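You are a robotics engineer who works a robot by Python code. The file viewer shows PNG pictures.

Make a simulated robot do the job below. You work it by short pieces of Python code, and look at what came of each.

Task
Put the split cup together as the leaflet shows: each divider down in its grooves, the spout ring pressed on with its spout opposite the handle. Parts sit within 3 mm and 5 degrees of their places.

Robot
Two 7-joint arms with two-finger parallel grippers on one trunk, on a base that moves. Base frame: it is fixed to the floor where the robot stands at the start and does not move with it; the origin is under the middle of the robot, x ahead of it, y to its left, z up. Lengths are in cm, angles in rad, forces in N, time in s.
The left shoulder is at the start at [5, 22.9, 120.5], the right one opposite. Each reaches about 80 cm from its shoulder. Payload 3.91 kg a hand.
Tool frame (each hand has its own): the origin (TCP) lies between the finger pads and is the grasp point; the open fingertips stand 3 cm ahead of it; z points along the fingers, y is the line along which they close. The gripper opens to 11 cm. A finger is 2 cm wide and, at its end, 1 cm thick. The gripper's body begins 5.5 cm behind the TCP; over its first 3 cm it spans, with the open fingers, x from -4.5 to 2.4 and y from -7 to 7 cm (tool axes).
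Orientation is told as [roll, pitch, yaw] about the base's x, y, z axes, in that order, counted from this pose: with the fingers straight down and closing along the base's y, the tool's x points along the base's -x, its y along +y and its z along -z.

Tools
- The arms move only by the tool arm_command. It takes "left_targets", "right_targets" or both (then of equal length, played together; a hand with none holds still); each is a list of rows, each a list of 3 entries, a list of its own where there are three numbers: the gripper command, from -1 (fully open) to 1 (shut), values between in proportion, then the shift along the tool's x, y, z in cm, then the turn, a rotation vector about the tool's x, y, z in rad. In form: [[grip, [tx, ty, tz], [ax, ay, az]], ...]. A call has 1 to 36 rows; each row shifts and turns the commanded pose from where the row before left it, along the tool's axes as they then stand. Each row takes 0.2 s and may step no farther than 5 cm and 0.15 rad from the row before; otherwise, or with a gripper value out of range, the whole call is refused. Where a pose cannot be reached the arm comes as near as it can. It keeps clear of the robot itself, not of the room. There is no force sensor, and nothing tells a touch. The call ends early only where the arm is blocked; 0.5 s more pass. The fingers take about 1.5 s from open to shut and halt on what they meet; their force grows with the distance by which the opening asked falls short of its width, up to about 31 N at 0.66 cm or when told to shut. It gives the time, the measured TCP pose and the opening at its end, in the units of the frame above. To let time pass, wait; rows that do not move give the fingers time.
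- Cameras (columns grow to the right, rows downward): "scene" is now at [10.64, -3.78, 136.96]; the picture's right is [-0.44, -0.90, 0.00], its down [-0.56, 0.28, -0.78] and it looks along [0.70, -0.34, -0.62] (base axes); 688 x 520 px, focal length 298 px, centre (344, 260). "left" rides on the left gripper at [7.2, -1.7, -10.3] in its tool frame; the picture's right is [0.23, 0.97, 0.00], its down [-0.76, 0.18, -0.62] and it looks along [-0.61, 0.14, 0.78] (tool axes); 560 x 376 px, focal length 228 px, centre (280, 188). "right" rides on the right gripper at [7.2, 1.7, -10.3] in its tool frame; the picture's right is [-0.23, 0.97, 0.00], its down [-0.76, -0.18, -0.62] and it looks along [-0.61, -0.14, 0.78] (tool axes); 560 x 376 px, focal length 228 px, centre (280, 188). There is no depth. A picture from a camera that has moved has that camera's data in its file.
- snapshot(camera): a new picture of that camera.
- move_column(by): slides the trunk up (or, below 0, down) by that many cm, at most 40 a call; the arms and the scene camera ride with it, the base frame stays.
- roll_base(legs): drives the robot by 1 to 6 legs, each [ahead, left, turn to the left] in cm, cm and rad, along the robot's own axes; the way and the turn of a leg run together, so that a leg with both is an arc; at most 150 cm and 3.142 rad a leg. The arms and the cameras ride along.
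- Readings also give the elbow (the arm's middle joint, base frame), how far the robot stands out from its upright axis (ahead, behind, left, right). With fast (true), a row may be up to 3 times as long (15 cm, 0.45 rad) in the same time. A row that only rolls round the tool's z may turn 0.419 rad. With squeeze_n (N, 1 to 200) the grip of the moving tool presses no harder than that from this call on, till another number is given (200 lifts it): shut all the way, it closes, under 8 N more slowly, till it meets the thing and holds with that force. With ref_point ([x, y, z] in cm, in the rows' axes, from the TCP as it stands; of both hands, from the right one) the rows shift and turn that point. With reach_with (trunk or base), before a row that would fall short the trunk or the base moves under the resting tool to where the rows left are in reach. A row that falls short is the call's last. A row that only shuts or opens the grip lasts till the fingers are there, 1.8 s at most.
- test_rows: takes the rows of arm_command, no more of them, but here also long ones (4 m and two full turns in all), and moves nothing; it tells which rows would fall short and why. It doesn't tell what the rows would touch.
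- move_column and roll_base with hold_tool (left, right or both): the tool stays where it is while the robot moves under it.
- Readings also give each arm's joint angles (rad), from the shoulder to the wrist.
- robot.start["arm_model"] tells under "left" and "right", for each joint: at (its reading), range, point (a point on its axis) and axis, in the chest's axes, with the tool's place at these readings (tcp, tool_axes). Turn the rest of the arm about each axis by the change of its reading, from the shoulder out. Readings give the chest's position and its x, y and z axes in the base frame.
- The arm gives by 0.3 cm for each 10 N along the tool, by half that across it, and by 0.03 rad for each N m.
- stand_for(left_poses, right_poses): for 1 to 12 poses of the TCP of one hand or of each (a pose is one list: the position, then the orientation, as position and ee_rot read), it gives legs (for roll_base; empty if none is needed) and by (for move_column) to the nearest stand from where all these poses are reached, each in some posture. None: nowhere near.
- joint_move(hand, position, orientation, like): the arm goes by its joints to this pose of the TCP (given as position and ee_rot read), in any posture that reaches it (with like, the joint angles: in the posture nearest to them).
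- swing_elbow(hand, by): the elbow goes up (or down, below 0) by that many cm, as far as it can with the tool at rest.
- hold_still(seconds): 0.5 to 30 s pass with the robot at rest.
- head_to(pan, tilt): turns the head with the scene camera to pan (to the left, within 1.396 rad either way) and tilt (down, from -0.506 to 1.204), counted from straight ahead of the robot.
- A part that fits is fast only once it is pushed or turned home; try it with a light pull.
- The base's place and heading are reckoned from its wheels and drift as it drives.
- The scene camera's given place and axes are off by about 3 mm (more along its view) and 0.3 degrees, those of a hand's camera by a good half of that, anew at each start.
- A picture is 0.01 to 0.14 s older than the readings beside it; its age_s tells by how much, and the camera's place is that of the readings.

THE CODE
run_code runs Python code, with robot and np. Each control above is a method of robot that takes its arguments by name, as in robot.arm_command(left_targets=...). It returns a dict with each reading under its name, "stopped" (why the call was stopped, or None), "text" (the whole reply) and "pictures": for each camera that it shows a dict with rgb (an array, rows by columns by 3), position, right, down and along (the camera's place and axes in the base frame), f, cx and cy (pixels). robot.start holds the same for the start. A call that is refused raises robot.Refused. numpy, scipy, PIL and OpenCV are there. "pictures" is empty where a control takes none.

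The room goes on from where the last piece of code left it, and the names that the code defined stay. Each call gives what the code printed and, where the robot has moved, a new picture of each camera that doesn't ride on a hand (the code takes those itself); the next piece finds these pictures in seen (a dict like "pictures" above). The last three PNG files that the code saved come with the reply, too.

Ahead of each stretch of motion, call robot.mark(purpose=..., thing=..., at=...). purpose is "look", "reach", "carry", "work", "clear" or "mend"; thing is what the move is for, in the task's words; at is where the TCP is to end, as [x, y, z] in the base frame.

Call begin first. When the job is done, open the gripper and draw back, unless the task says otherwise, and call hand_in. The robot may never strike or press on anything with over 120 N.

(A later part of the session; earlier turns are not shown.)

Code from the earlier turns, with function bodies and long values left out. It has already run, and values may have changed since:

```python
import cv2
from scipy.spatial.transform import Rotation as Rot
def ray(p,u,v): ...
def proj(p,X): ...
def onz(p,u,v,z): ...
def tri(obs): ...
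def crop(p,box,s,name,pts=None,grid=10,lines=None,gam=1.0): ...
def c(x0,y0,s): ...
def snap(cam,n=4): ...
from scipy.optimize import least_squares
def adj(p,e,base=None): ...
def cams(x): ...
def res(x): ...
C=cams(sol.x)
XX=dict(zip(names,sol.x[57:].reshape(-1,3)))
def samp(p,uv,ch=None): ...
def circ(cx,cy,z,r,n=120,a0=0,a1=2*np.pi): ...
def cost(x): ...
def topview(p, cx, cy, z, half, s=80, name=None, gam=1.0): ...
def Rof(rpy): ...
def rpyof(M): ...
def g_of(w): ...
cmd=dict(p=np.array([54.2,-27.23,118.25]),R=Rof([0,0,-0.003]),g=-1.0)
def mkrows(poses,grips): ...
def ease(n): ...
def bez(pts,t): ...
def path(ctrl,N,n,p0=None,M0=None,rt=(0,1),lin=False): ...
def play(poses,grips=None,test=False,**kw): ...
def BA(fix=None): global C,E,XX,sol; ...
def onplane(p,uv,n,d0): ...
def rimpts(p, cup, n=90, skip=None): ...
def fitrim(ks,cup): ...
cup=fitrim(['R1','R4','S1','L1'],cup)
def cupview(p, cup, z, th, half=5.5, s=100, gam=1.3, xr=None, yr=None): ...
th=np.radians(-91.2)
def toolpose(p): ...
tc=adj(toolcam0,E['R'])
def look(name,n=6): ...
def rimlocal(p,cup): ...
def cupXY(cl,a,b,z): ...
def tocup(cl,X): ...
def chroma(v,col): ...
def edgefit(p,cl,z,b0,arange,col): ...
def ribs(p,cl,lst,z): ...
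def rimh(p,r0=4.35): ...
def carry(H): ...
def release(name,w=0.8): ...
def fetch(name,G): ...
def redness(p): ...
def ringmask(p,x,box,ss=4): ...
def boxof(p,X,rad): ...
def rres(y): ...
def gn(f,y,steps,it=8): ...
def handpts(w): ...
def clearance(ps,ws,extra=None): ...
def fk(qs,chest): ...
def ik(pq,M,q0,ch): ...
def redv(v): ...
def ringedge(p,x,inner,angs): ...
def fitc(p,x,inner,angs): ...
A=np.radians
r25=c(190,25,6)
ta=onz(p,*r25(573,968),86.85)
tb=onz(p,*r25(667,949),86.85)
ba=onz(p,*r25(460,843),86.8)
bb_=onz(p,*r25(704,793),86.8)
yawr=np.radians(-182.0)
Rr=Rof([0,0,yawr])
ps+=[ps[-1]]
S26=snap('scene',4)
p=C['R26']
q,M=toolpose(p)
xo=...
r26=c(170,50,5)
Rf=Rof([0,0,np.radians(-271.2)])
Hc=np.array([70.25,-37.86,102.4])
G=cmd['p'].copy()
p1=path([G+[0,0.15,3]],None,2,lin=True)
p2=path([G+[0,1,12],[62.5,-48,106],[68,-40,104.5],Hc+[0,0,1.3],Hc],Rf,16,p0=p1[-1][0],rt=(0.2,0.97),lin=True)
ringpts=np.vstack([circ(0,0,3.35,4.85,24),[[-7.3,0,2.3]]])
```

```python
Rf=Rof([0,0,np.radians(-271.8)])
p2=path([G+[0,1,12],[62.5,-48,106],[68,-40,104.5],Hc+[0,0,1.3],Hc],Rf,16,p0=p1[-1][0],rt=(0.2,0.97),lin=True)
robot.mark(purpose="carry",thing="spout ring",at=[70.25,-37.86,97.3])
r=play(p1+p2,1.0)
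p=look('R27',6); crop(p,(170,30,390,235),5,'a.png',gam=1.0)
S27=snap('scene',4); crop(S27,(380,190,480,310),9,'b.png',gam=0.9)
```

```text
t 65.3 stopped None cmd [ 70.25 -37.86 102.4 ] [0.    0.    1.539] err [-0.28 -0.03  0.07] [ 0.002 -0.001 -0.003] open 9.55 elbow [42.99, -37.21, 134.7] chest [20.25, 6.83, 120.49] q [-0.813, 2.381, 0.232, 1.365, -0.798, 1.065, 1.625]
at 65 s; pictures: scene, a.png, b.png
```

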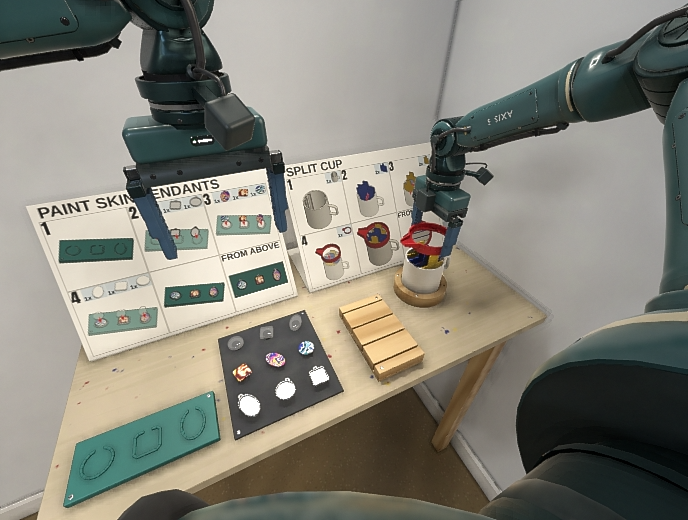

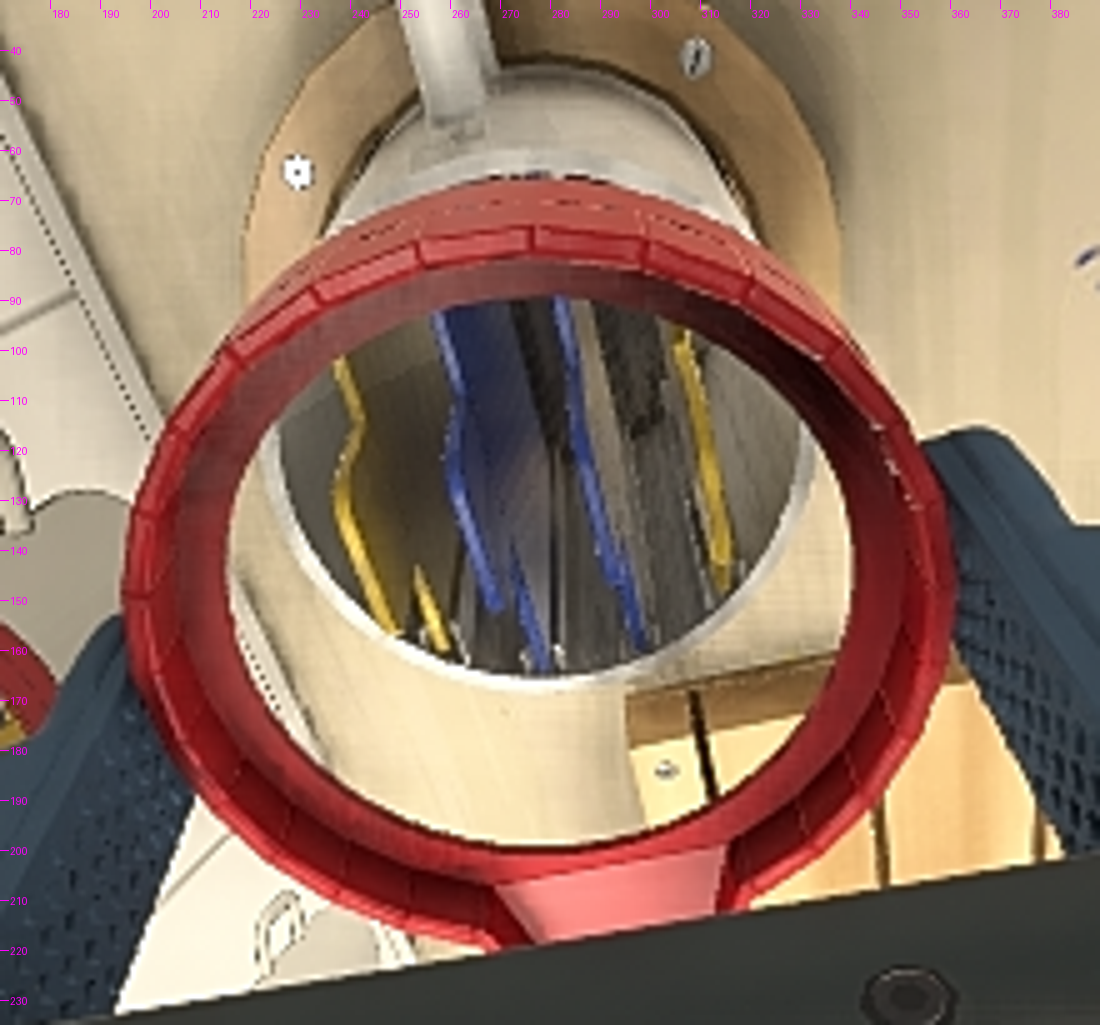

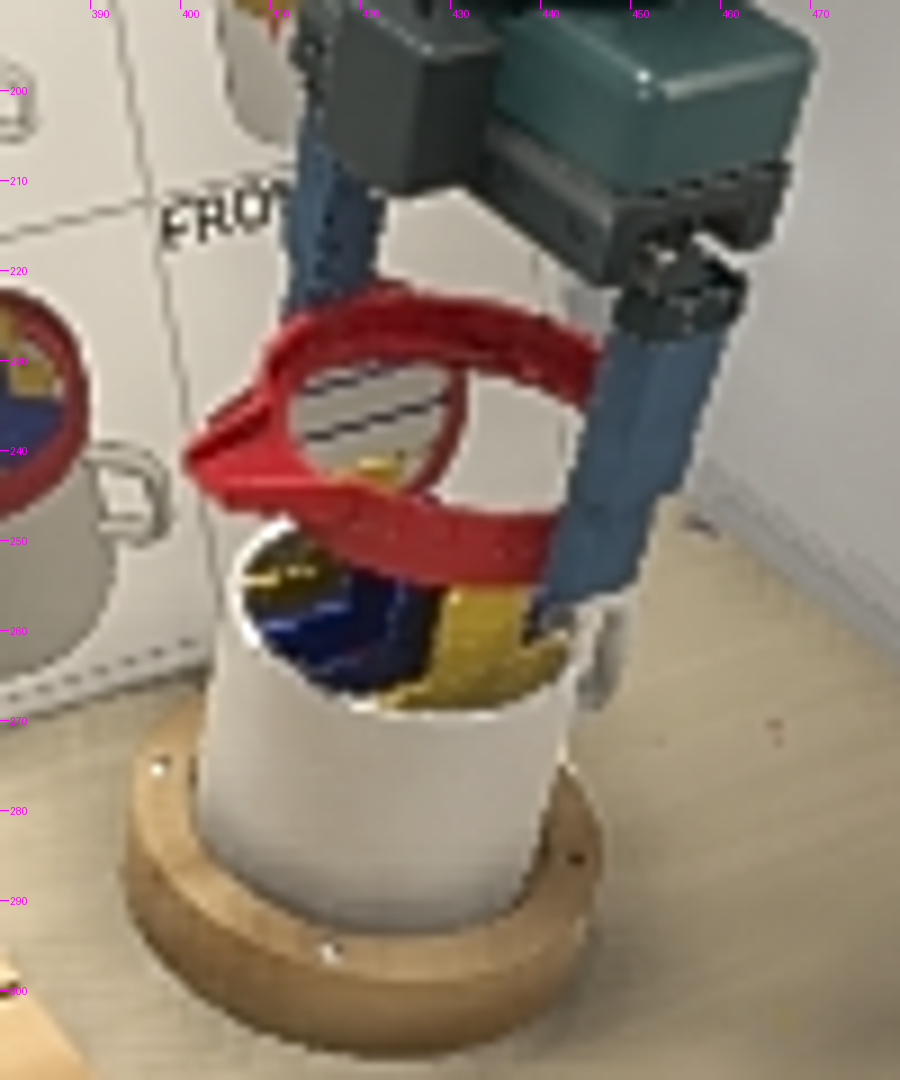

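```python
p=C['R27']; q,M=toolpose(p); print(q,rpyof(M))
def rimedges(p,cl,angs,inner=True):
    out=[]
    for a in angs:
        rr=np.arange(3.85,4.4,0.01) if inner else np.arange(4.3,4.8,0.01)
        X=np.stack([cl[0]+rr*np.cos(a),cl[1]+rr*np.sin(a),cl[2]+0*rr],1); V=samp(p,proj(p,X))
        if (V[:,0]-V[:,1]>35).any(): continue
        v=V[:,2] if inner else V[:,2]-V[:,0]
        lo_,hi_=(np.median(v[:15]),np.median(v[-10:])) if inner else (np.median(v[-12:]),np.median(v[:10]))
        if hi_-lo_<(60 if inner else 12): continue
        m=(lo_+hi_)/2; k=np.where((v[:-1]-m)*(v[1:]-m)<0)[0]
        if len(k): out.append(X[k[-1] if inner else k[0]])
    return np.array(out)
def fitpts(pts,r=None):
    f=(lambda y:np.hypot(pts[:,0]-y[0],pts[:,1]-y[1])-(y[2] if r is None else r))
    s=least_squares(f,[70,-37.9,4.2],loss='soft_l1',f_scale=0.02); return s.x,len(pts),np.median(np.abs(s.fun))
cl=[70.03,-37.94,cup[2]]
for it in range(2):
    pi_=rimedges(p,cl,A(np.arange(-10,190,2))); x,n,e=fitpts(pi_); cl[:2]=x[:2]
print('inner',x,n,e,'fixed r',fitpts(pi_,4.2))
po=rimedges(p,cl,A(np.arange(-10,190,2)),False); print('outer',fitpts(po),fitpts(po,4.5))
r27=c(170,30,5)
print('near outer',[np.hypot(*(onz(p,*r27(*uv),cup[2])[:2]-cl[:2])) for uv in ((530,150),(440,162),(630,158))])
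print('cup centre in tool',M.T@(np.array(cl)-q))
for k in ('R24','R21','R16'):
    cl_=rimlocal(C[k],cup); print(k,fitpts(rimedges(C[k],cl_,A(np.arange(0,360,3))))[0])
xi=fitc(p,[q[0],q[1],q[2]-2.35,3.9],True,A(np.arange(0,360,3))); print('ring in tool',M.T@(xi[:3]-q))
cupview(p,cl,cup[2]-0.2,th,half=5.5,s=90,gam=1.0).save('a.png')
crop(p,(225,40,335,100),10,'b.png',gam=1.6,lines=[proj(p,circ(cl[0],cl[1],cup[2],4.5))])
```

```text
[ 70.028 -37.939 102.47 ] [-0.003 -0.002  1.538]
inner [ 70.144 -37.825   4.195] 84 0.008962764189942352 fixed r (array([ 70.143, -37.831,   4.2  ]), 84, np.float64(0.010606193666552244))
outer (array([ 70.147, -37.828,   4.51 ]), 88, np.float64(0.007480136079789368)) (array([ 70.15 , -37.815,   4.2  ]), 88, np.float64(0.00906468027968943))
near outer [np.float64(4.492278291429774), np.float64(4.546358464412888), np.float64(4.580093089989811)]
cup centre in tool [-0.102 -0.089  7.611]
rim local [ 70.096 -37.796  94.859   4.372] 133 0.005443958739828503
R24 [ 70.094 -37.801   4.204]
rim local [ 69.855 -37.863  94.859   4.372] 132 0.008687989032543086
R21 [ 69.851 -37.869   4.204]
rim local [ 70.037 -37.744  94.859   4.344] 112 0.0053638164504530295
R16 [ 70.037 -37.749   4.183]
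circle [ 70.048 -37.928 100.12    3.9  ] 99 0.014119227427440872
ring in tool [-0.007 -0.013  2.35 ]
at 65 s; pictures: a.png, b.png
```

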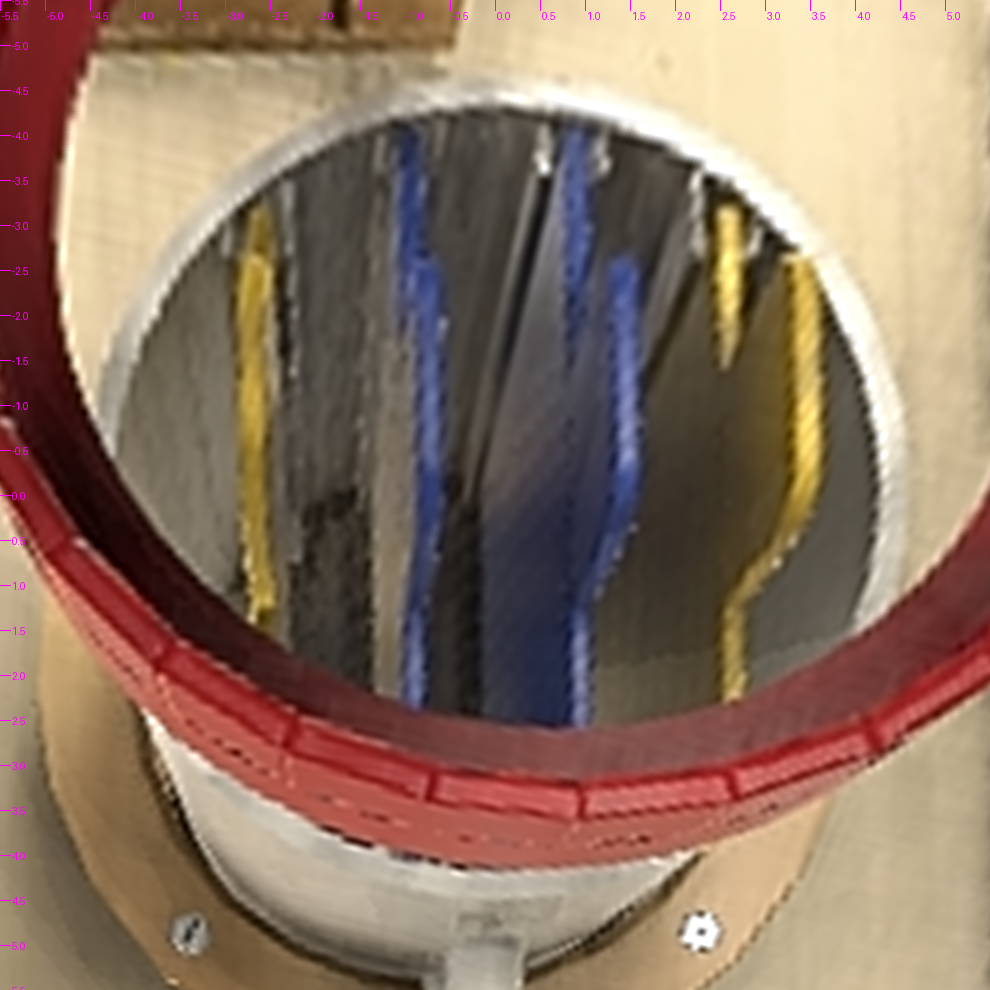

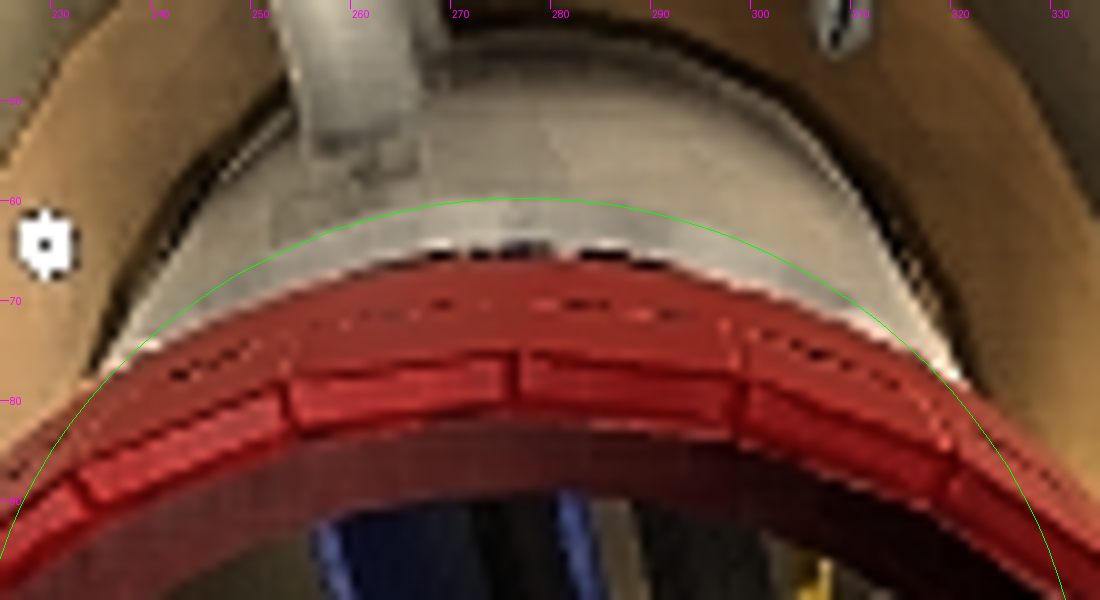

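```python
t1=cmd['p']+[0.10,0.10,0]; t1[2]=98.5
r=play(path([t1+[0,0,2],t1],None,5),1.0)
p=look('R28',6); q,M=toolpose(p); print(q,rpyof(M))
cl=[70.1,-37.85,cup[2]]
for it in range(2):
    pi_=rimedges(p,cl,A(np.arange(-10,190,2))); x,n,e=fitpts(pi_); cl[:2]=x[:2]
print('inner',x,n,e,'fixed r',fitpts(pi_,4.2))
po=rimedges(p,cl,A(np.arange(-10,190,2)),False); print('outer',fitpts(po) if len(po)>5 else None)
xi=fitc(p,[q[0],q[1],q[2]-2.35,3.9],True,A(np.arange(0,360,3))); print('ring in tool',M.T@(xi[:3]-q))
crop(p,(170,30,390,235),5,'a.png',gam=1.0)
S28=snap('scene',4); crop(S28,(380,200,480,310),9,'b.png',gam=0.9)
```

```text
t 66.6 stopped None cmd [ 70.35 -37.76  98.5 ] [0.    0.    1.539] err [-0.24  0.   -0.09] [ 0.004 -0.002 -0.001] open 9.55 elbow [44.52, -37.1, 133.0] chest [20.26, 6.82, 120.49] q [-0.908, 2.384, 0.239, 1.358, -0.799, 0.979, 1.625]
[ 70.084 -37.719  98.408] [-0.001 -0.004  1.539]
Traceback (most recent call last):
  File "code47", line 7, in <module>
    pi_=rimedges(p,cl,A(np.arange(-10,190,2))); x,n,e=fitpts(pi_); cl[:2]=x[:2]
                                                      ~~~~~~^^^^^
  File "code46", line 17, in fitpts
    s=least_squares(f,[70,-37.9,4.2],loss='soft_l1',f_scale=0.02); return s.x,len(pts),np.median(np.abs(s.fun))
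  File "code46", line 16, in <lambda>
    f=(lambda y:np.hypot(pts[:,0]-y[0],pts[:,1]-y[1])-(y[2] if r is None else r))
                         ~~~^^^^^
IndexError: too many indices for array: array is 1-dimensional, but 2 were indexed
at 67 s; pictures: scene
```

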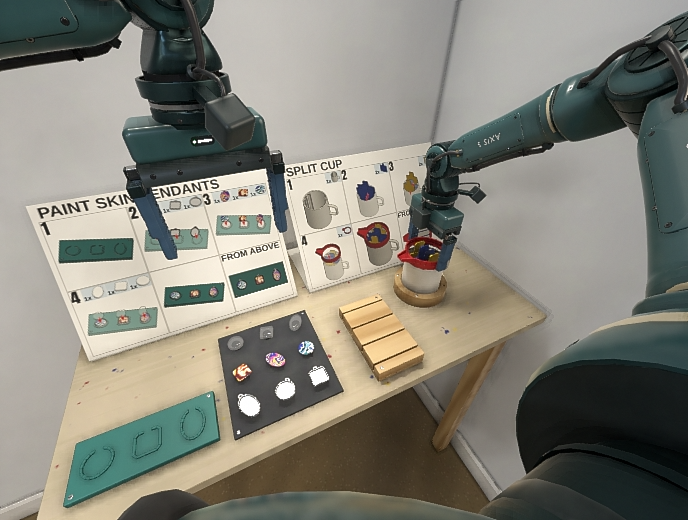

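```python
xi=fitc(p,[q[0],q[1],q[2]-2.35,3.9],True,A(np.arange(0,360,3))); print('ring in tool',M.T@(xi[:3]-q))
crop(p,(170,30,390,235),5,'a.png',gam=1.0,lines=[proj(p,circ(xi[0],xi[1],cup[2],4.2))])
S28=snap('scene',4); crop(S28,(380,200,480,310),9,'b.png',gam=0.9)
cupview(p,[xi[0],xi[1]],cup[2]-0.2,th,half=5.5,s=90,gam=0.8).save('c.png')
```

```text
circle [ 70.105 -37.684  96.058   3.917] 101 0.013591528667604713
ring in tool [-0.026 -0.019  2.35 ]
at 67 s; pictures: a.png, b.png, c.png
```

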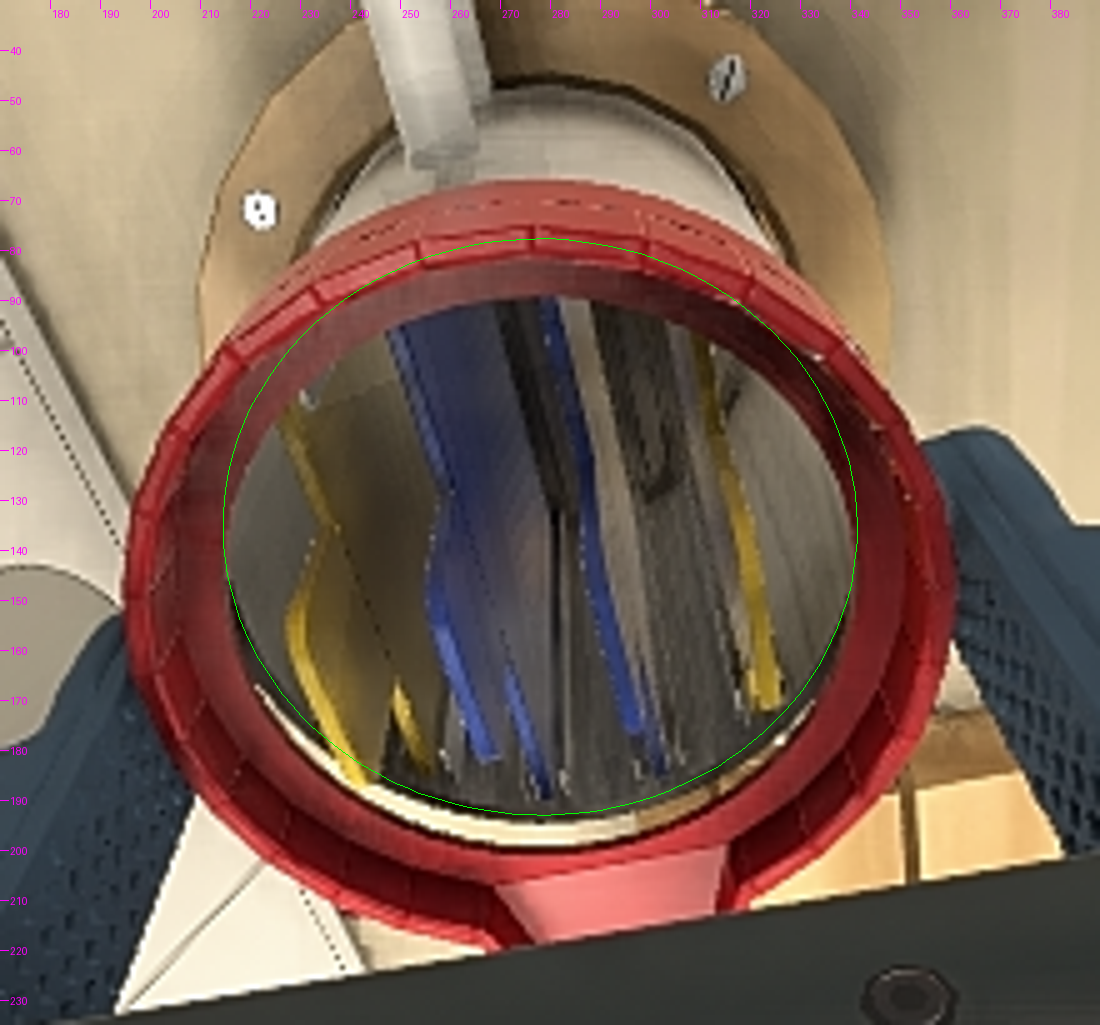

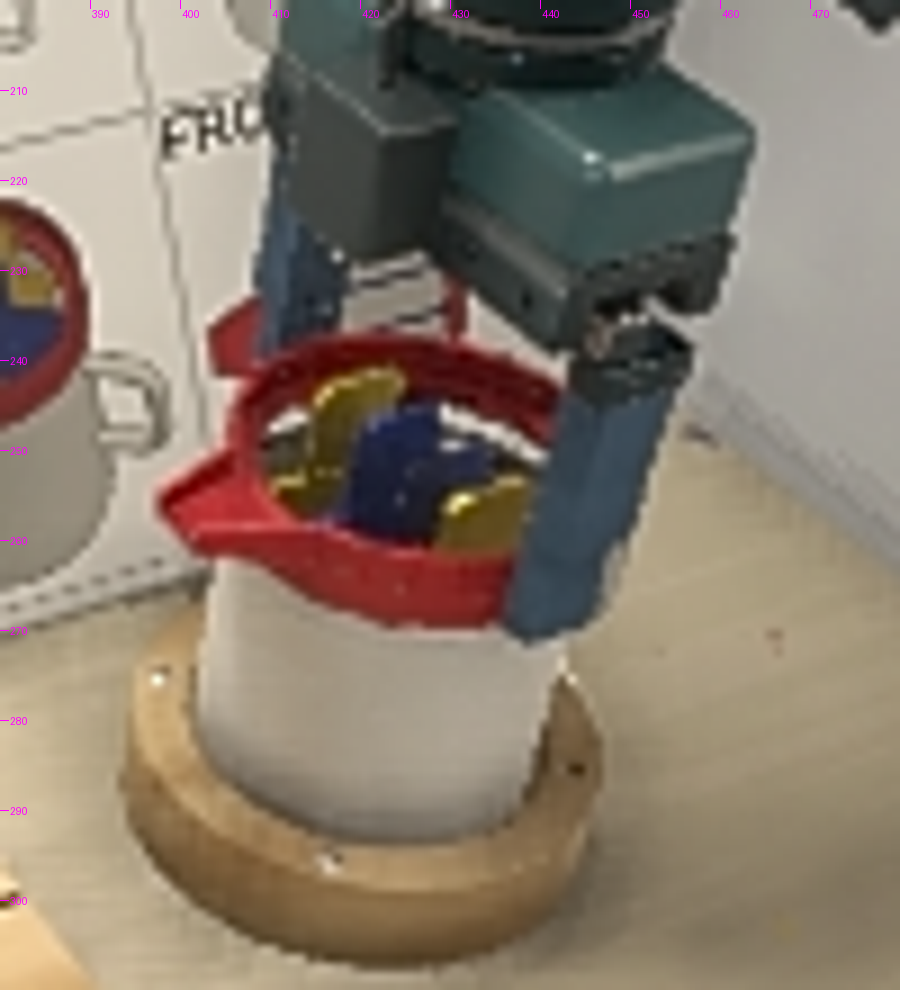

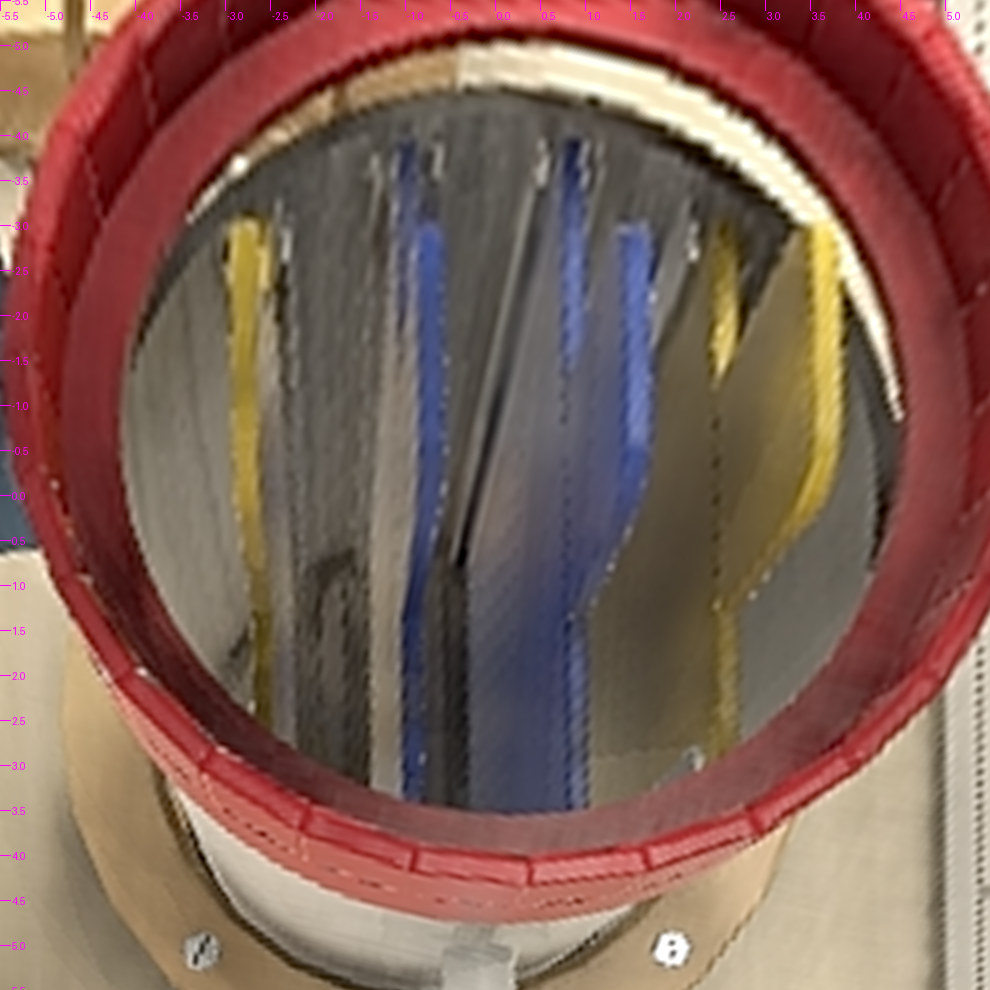

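```python
p27=C['R27']; q27,M27=toolpose(p27)
sc27=[r27(297,172),r27(696,58)]; sc28=[r27(260,210),r27(728,78)]
Xs=[onz(p27,*uv,87.88) for uv in sc27]; print(Xs)
def darkedge(p,cl,angs):
    out=[]
    for a in angs:
        rr=np.arange(4.1,4.75,0.01); X=np.stack([cl[0]+rr*np.cos(a),cl[1]+rr*np.sin(a),cl[2]+0*rr],1); uv=proj(p,X); v=samp(p,uv,1)
        lo_,hi_=np.median(v[:15]),np.median(v[-12:])
        if hi_-lo_<50 or lo_>100: continue
        m=(lo_+hi_)/2; k=np.where((v[:-1]<m)&(v[1:]>=m))[0]
        if len(k): out.append(uv[k[0]])
    return np.array(out)
uvs=darkedge(p,[xi[0],xi[1],cup[2]],A(np.arange(50,125,2))); print(len(uvs))
c27=np.array([70.145,-37.825,cup[2]])
def f(x):
    pp=dict(p); Rw=Rot.from_rotvec(x[3:]).as_matrix()
    for k in('right','down','along'): pp[k]=Rw@p[k]
    pp['position']=q+x[:3]+Rw@(p['position']-q)
    r_=[(proj(pp,X)-uv)/0.3 for X,uv in zip(Xs,sc28)]
    r_.append(np.array([np.hypot(*(onz(pp,*uv,cup[2])[:2]-c27[:2]))-4.505 for uv in uvs])/0.08)
    r_.append(x[3:]/0.002); r_.append([(q[2]+x[2]-(q27[2]-3.9))/0.04])
    return np.concatenate(r_)
s=least_squares(f,np.zeros(6)); print(s.x,s.fun[:4],s.cost)
qq_=q+s.x[:3]; MM=Rot.from_rotvec(s.x[3:]).as_matrix()@M
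rc=qq_+MM@np.array([0,-0.012,3.35]); print('ring bottom centre',rc,'cup - ring',c27-rc)
```

```text
[array([ 73.964, -41.872,  87.88 ]), array([ 66.136, -41.733,  87.88 ])]
26
[ 0.095 -0.117  0.112  0.    -0.    -0.   ] [-0.056  0.273  0.018  0.637] 1.7275084205491833
ring bottom centre [ 70.193 -37.822  95.171] cup - ring [-0.048 -0.003 -0.311]
at 67 s; pictures: none, as the robot has not moved
```

```python
robot.mark(purpose="work",thing="spout ring",at=[70.3,-37.76,97.3])
t1=cmd['p']+[-0.045,0,0]
r=play([(t1+[0,0,-d],Rf) for d in (0.15,0.45,0.85,1.25)],1.0)
p=look('R29',6); q,M=toolpose(p); print(q,rpyof(M))
crop(p,(170,30,390,235),5,'a.png',gam=1.0,pts=[r27(533,238),r27(419,252),r27(646,252)])
S29=snap('scene',4); crop(S29,(380,200,480,310),9,'b.png',gam=0.9)
```

```text
t 67.6 stopped None cmd [ 70.305 -37.76   97.25 ] [0.    0.    1.539] err [-0.195  0.     0.04 ] [ 0.002 -0.    -0.001] open 9.55 elbow [44.89, -36.78, 132.56] chest [20.22, 6.85, 120.5] q [-0.939, 2.388, 0.243, 1.349, -0.798, 0.958, 1.623]
[ 70.078 -37.805  97.345] [-0.     0.001  1.539]
at 68 s; pictures: scene, a.png, b.png
```

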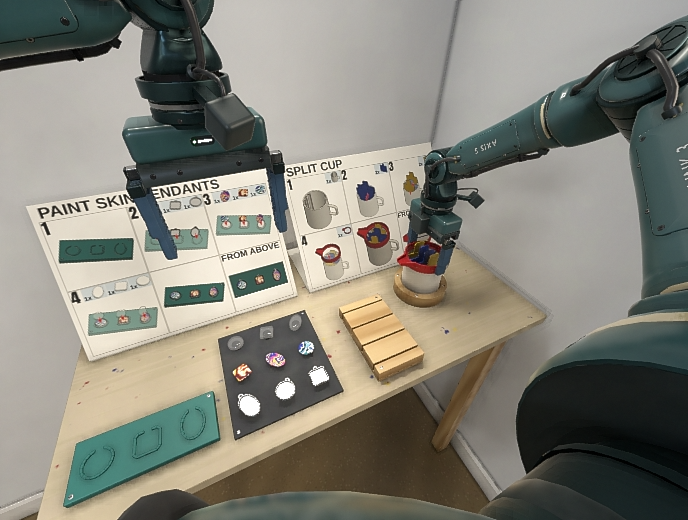

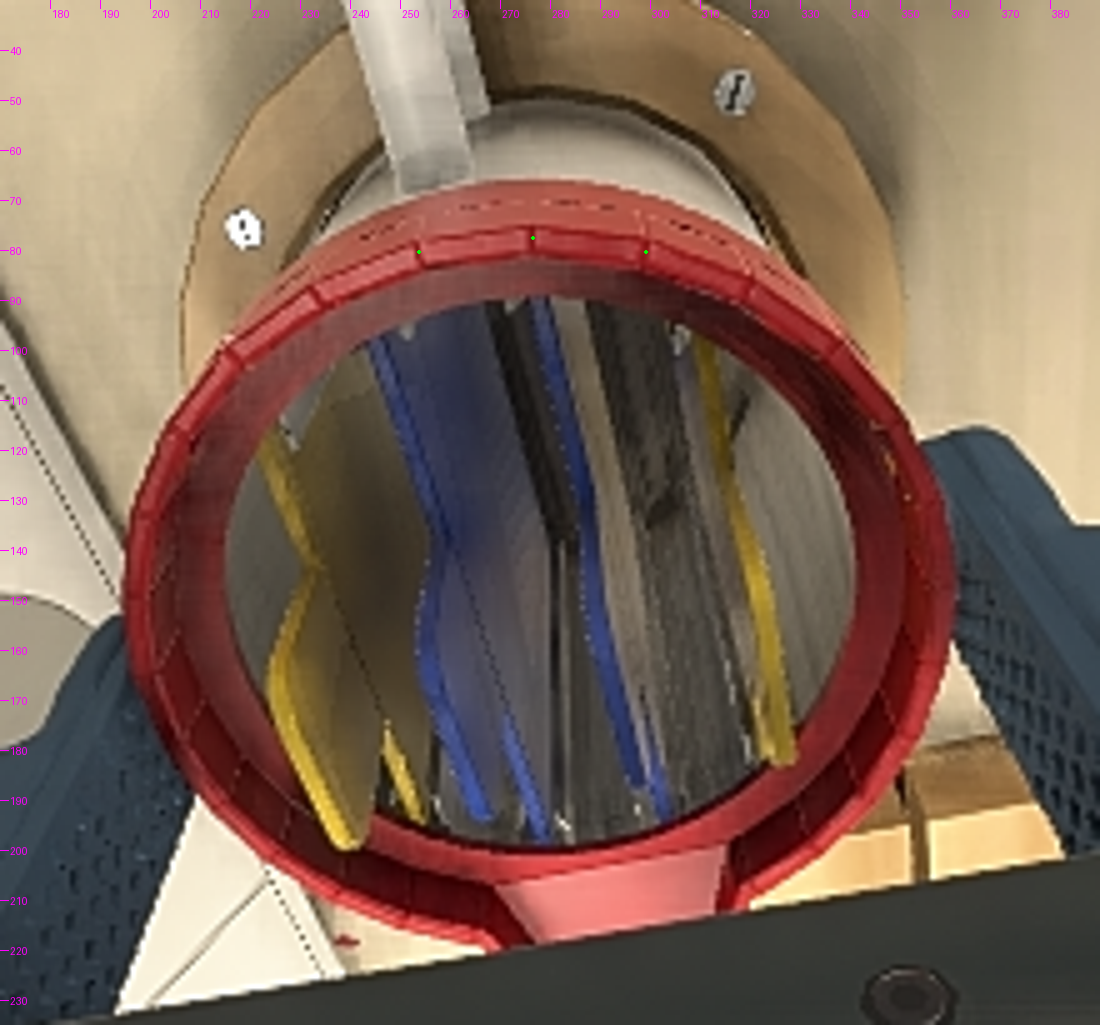

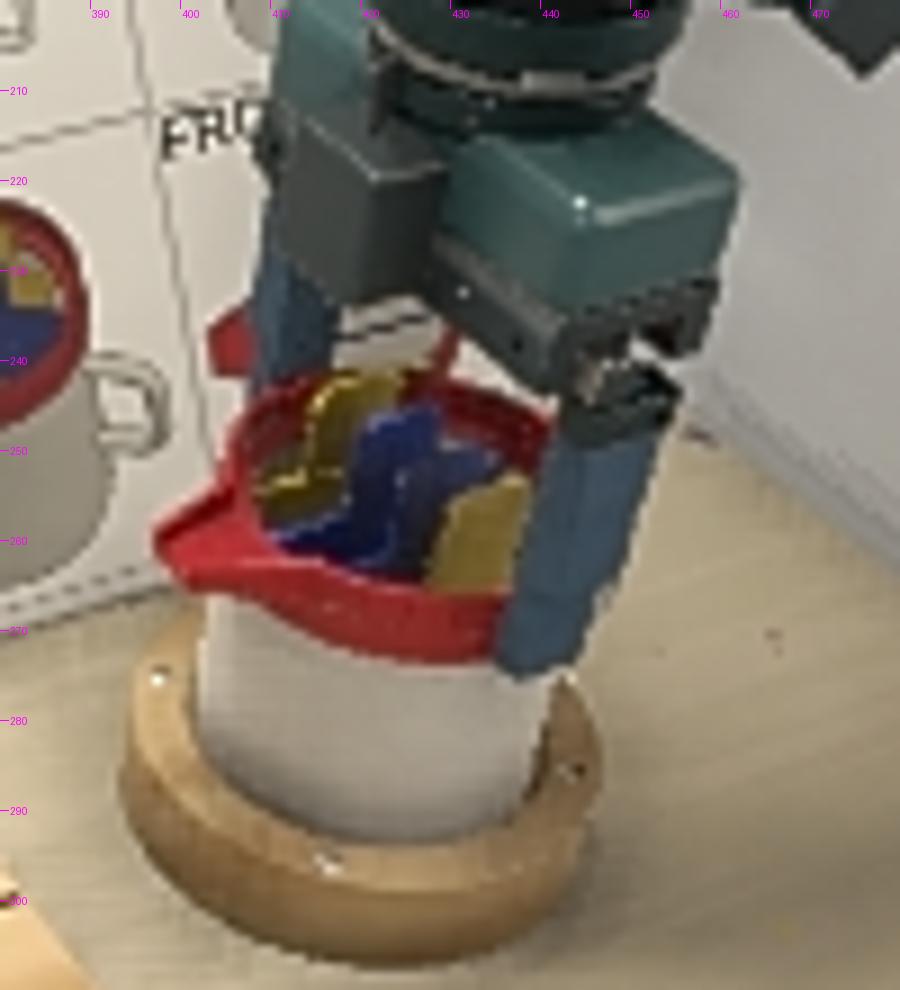

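```python
t1=cmd['p'].copy()
r=play([(t1+[0,0,-d],Rf) for d in (0.3,0.6,0.8,0.8)],1.0)
p=look('R30',6); q,M=toolpose(p); print(q,rpyof(M))
crop(p,(170,30,390,235),5,'a.png',gam=1.0,pts=[r27(533,238),r27(419,252),r27(646,252),r27(244,229),r27(735,92),r27(347,851),r27(781,767)])
S30=snap('scene',4); crop(S30,(380,200,480,310),9,'b.png',gam=0.9)
def shift(pa,pb,uv,h=8):
    x,y=int(uv[0]),int(uv[1]); a=pa['f32'].mean(2).astype(np.float32); b=pb['f32'].mean(2).astype(np.float32)
    T=a[y-h:y+h,x-h:x+h]; res=cv2.matchTemplate(b[y-h-6:y+h+6,x-h-6:x+h+6],T,cv2.TM_CCOEFF_NORMED); j,i=np.unravel_index(res.argmax(),res.shape)
    j=min(max(j,1),11);i=min(max(i,1),11)
    f=lambda l,c_,r_:0.5*(l-r_)/(l-2*c_+r_)
    return np.array([i-6+f(*res[j,i-1:i+2]),j-6+f(*res[j-1:j+2,i])]).round(2)
feat=dict(ringnear=r27(533,238),ringfar=r27(500,885),screwA=r27(244,229),screwB=r27(735,92),tabA=r27(340,830),tabB=r27(480,800),tabC=r27(315,570))
for n,uv in feat.items(): print(n,shift(C['R29'],C['R30'],uv))
```

```text
t 68.4 stopped None cmd [ 70.305 -37.76   96.45 ] [0.    0.    1.539] err [-0.195  0.01   0.84 ] [ 0.002 -0.    -0.001] open 9.55 elbow [45.07, -36.92, 132.08] chest [20.11, 6.96, 120.45] q [-0.948, 2.389, 0.246, 1.34, -0.794, 0.96, 1.62]
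[ 70.082 -37.801  97.341] [-0.001  0.001  1.54 ]
ringnear [0. 0.]
ringfar [ 0.04 -0.01]
screwA [ 0.04 -0.04]
screwB [0.05 0.1 ]
tabA [0.   0.01]
tabB [ 0.08 -0.06]
tabC [-0.04 -0.13]
at 68 s; pictures: scene, a.png, b.png
```

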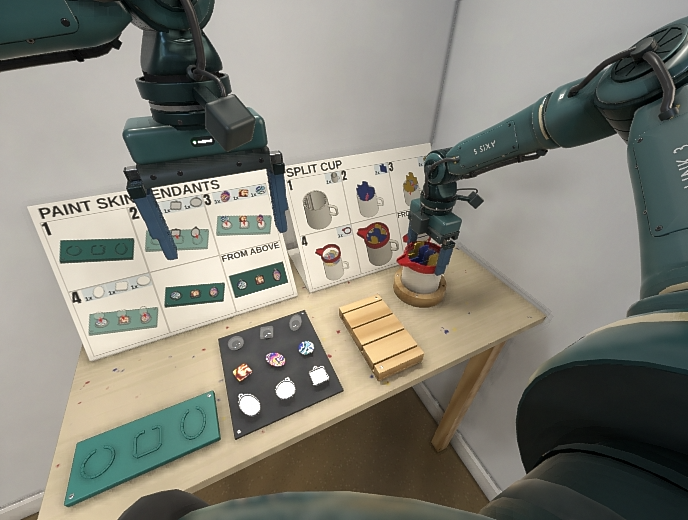

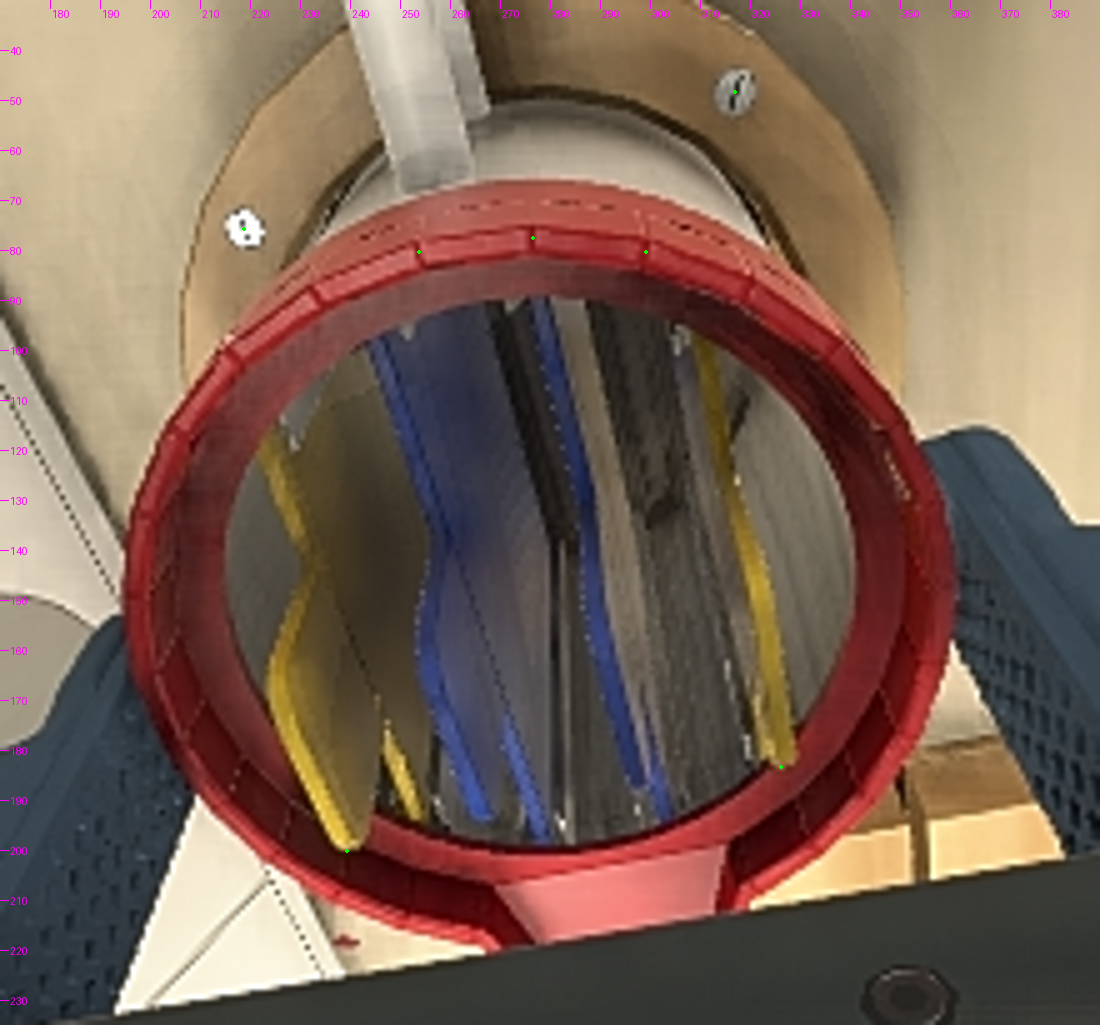

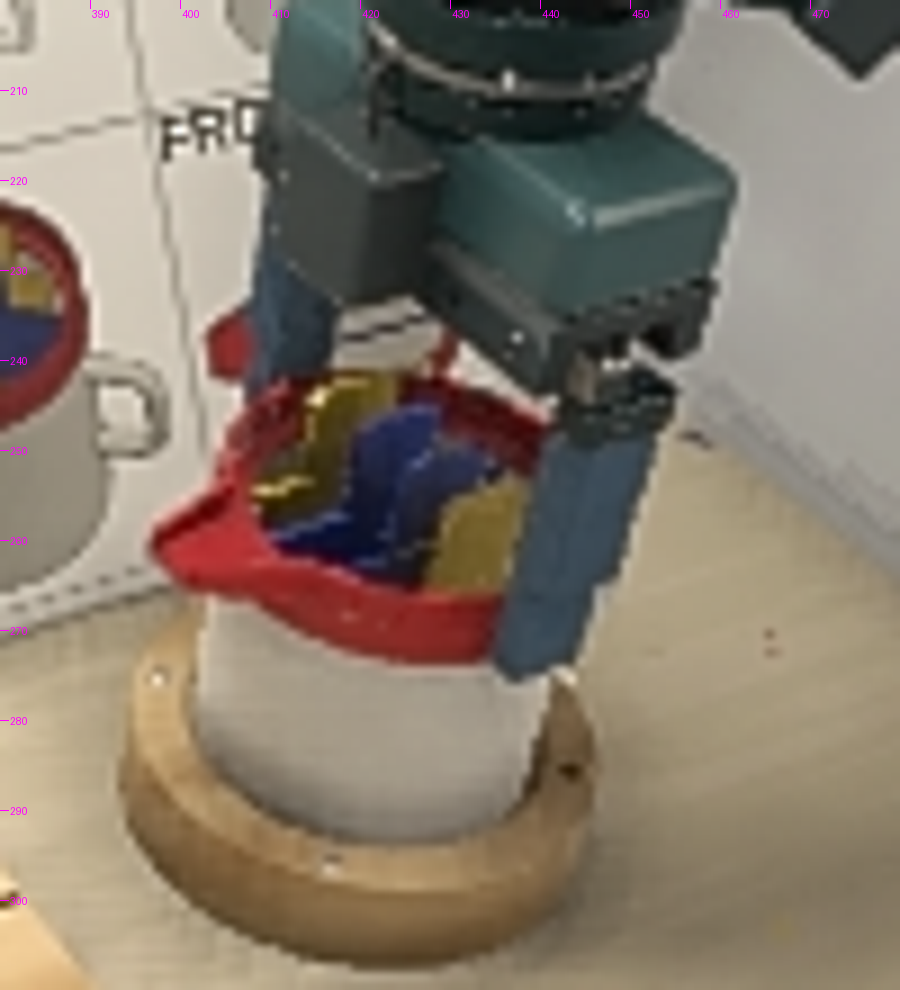

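```python
robot.mark(purpose="work",thing="spout ring",at=[70.3,-37.76,97.6])
b=cmd['p'].copy()
r=play([(np.array([b[0],b[1],z]),Rf) for z in (97.0,97.4,97.6)],1.0)
p=look('R31',6); q,M=toolpose(p); print(q,rpyof(M))
for n,uv in feat.items(): print(n,shift(C['R30'],C['R31'],uv))
crop(p,(170,30,390,235),5,'a.png',gam=1.0,pts=[r27(533,238),r27(419,252),r27(646,252),r27(244,229),r27(735,92),r27(347,851),r27(781,767)])
```

```text
t 69.3 stopped None cmd [ 70.305 -37.76   97.6  ] [0.    0.    1.539] err [-0.145 -0.09  -0.16 ] [ 0.004 -0.    -0.001] open 9.55 elbow [44.82, -37.01, 132.59] chest [20.32, 6.91, 120.37] q [-0.932, 2.386, 0.237, 1.354, -0.796, 0.958, 1.623]
[ 70.161 -37.822  97.533] [-0.002 -0.001  1.539]
ringnear [0.   0.01]
ringfar [ 0.06 -0.01]
screwA [ 0.11 -0.06]
screwB [-0.16 -0.41]
tabA [-0.08  0.11]
tabB [-0.    0.06]
tabC [0.08 0.06]
at 69 s; pictures: scene, a.png
```

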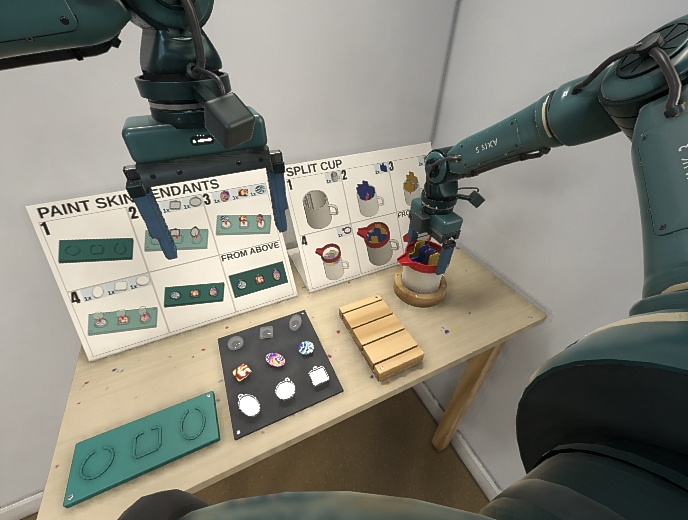

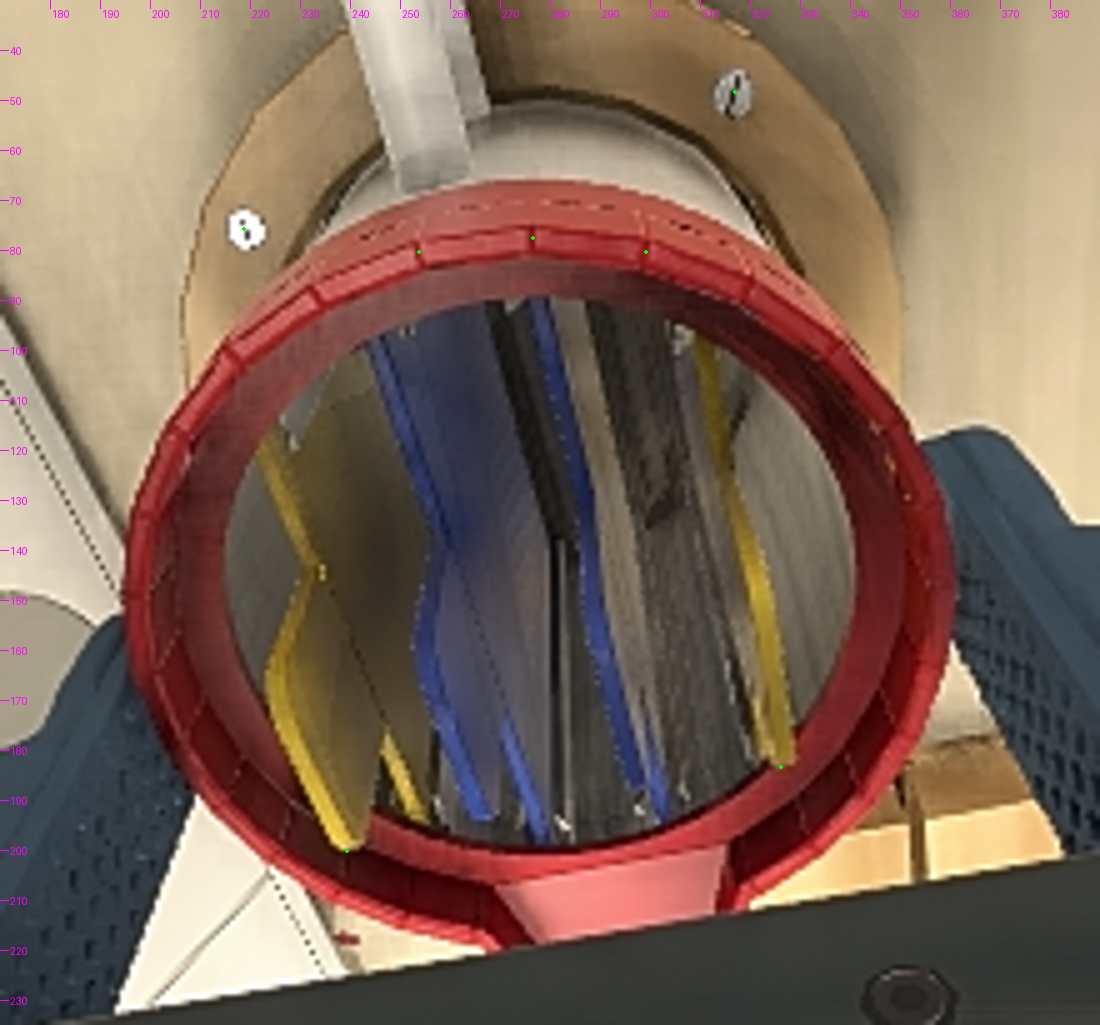

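```python
b=cmd['p'].copy()
robot.mark(purpose="clear",thing="spout ring",at=[70.3,-37.76,110.0])
P_=lambda z:(np.array([b[0],b[1],z]),Rf)
ps=[P_(97.35),P_(97.2),P_(97.2)]+path([[b[0],b[1],110.0]],None,7,p0=P_(97.2)[0])
r=play(ps,[1.0,1.0,-1.0]+[-1.0]*7)
p=look('R32',6); q,M=toolpose(p); print(q,rpyof(M))
crop(p,(205,10,355,175),7,'a.png',gam=1.0)
S32=snap('scene',6); crop(S32,(385,215,465,315),11,'b.png',gam=0.9)
L32=snap('left',4); crop(L32,(0,0,140,130),7,'c.png')
```

```text
t 72.0 stopped None cmd [ 70.305 -37.76  110.   ] [0.    0.    1.539] err [-0.115 -0.03  -0.02 ] [ 0.004 -0.002 -0.001] open 11.01 elbow [41.03, -37.22, 136.89] chest [20.28, 6.88, 120.54] q [-0.693, 2.368, 0.298, 1.321, -0.824, 1.262, 1.632]
[ 70.041 -37.89  110.004] [-0.    -0.005  1.539]
at 72 s; pictures: scene, a.png, b.png, c.png
```

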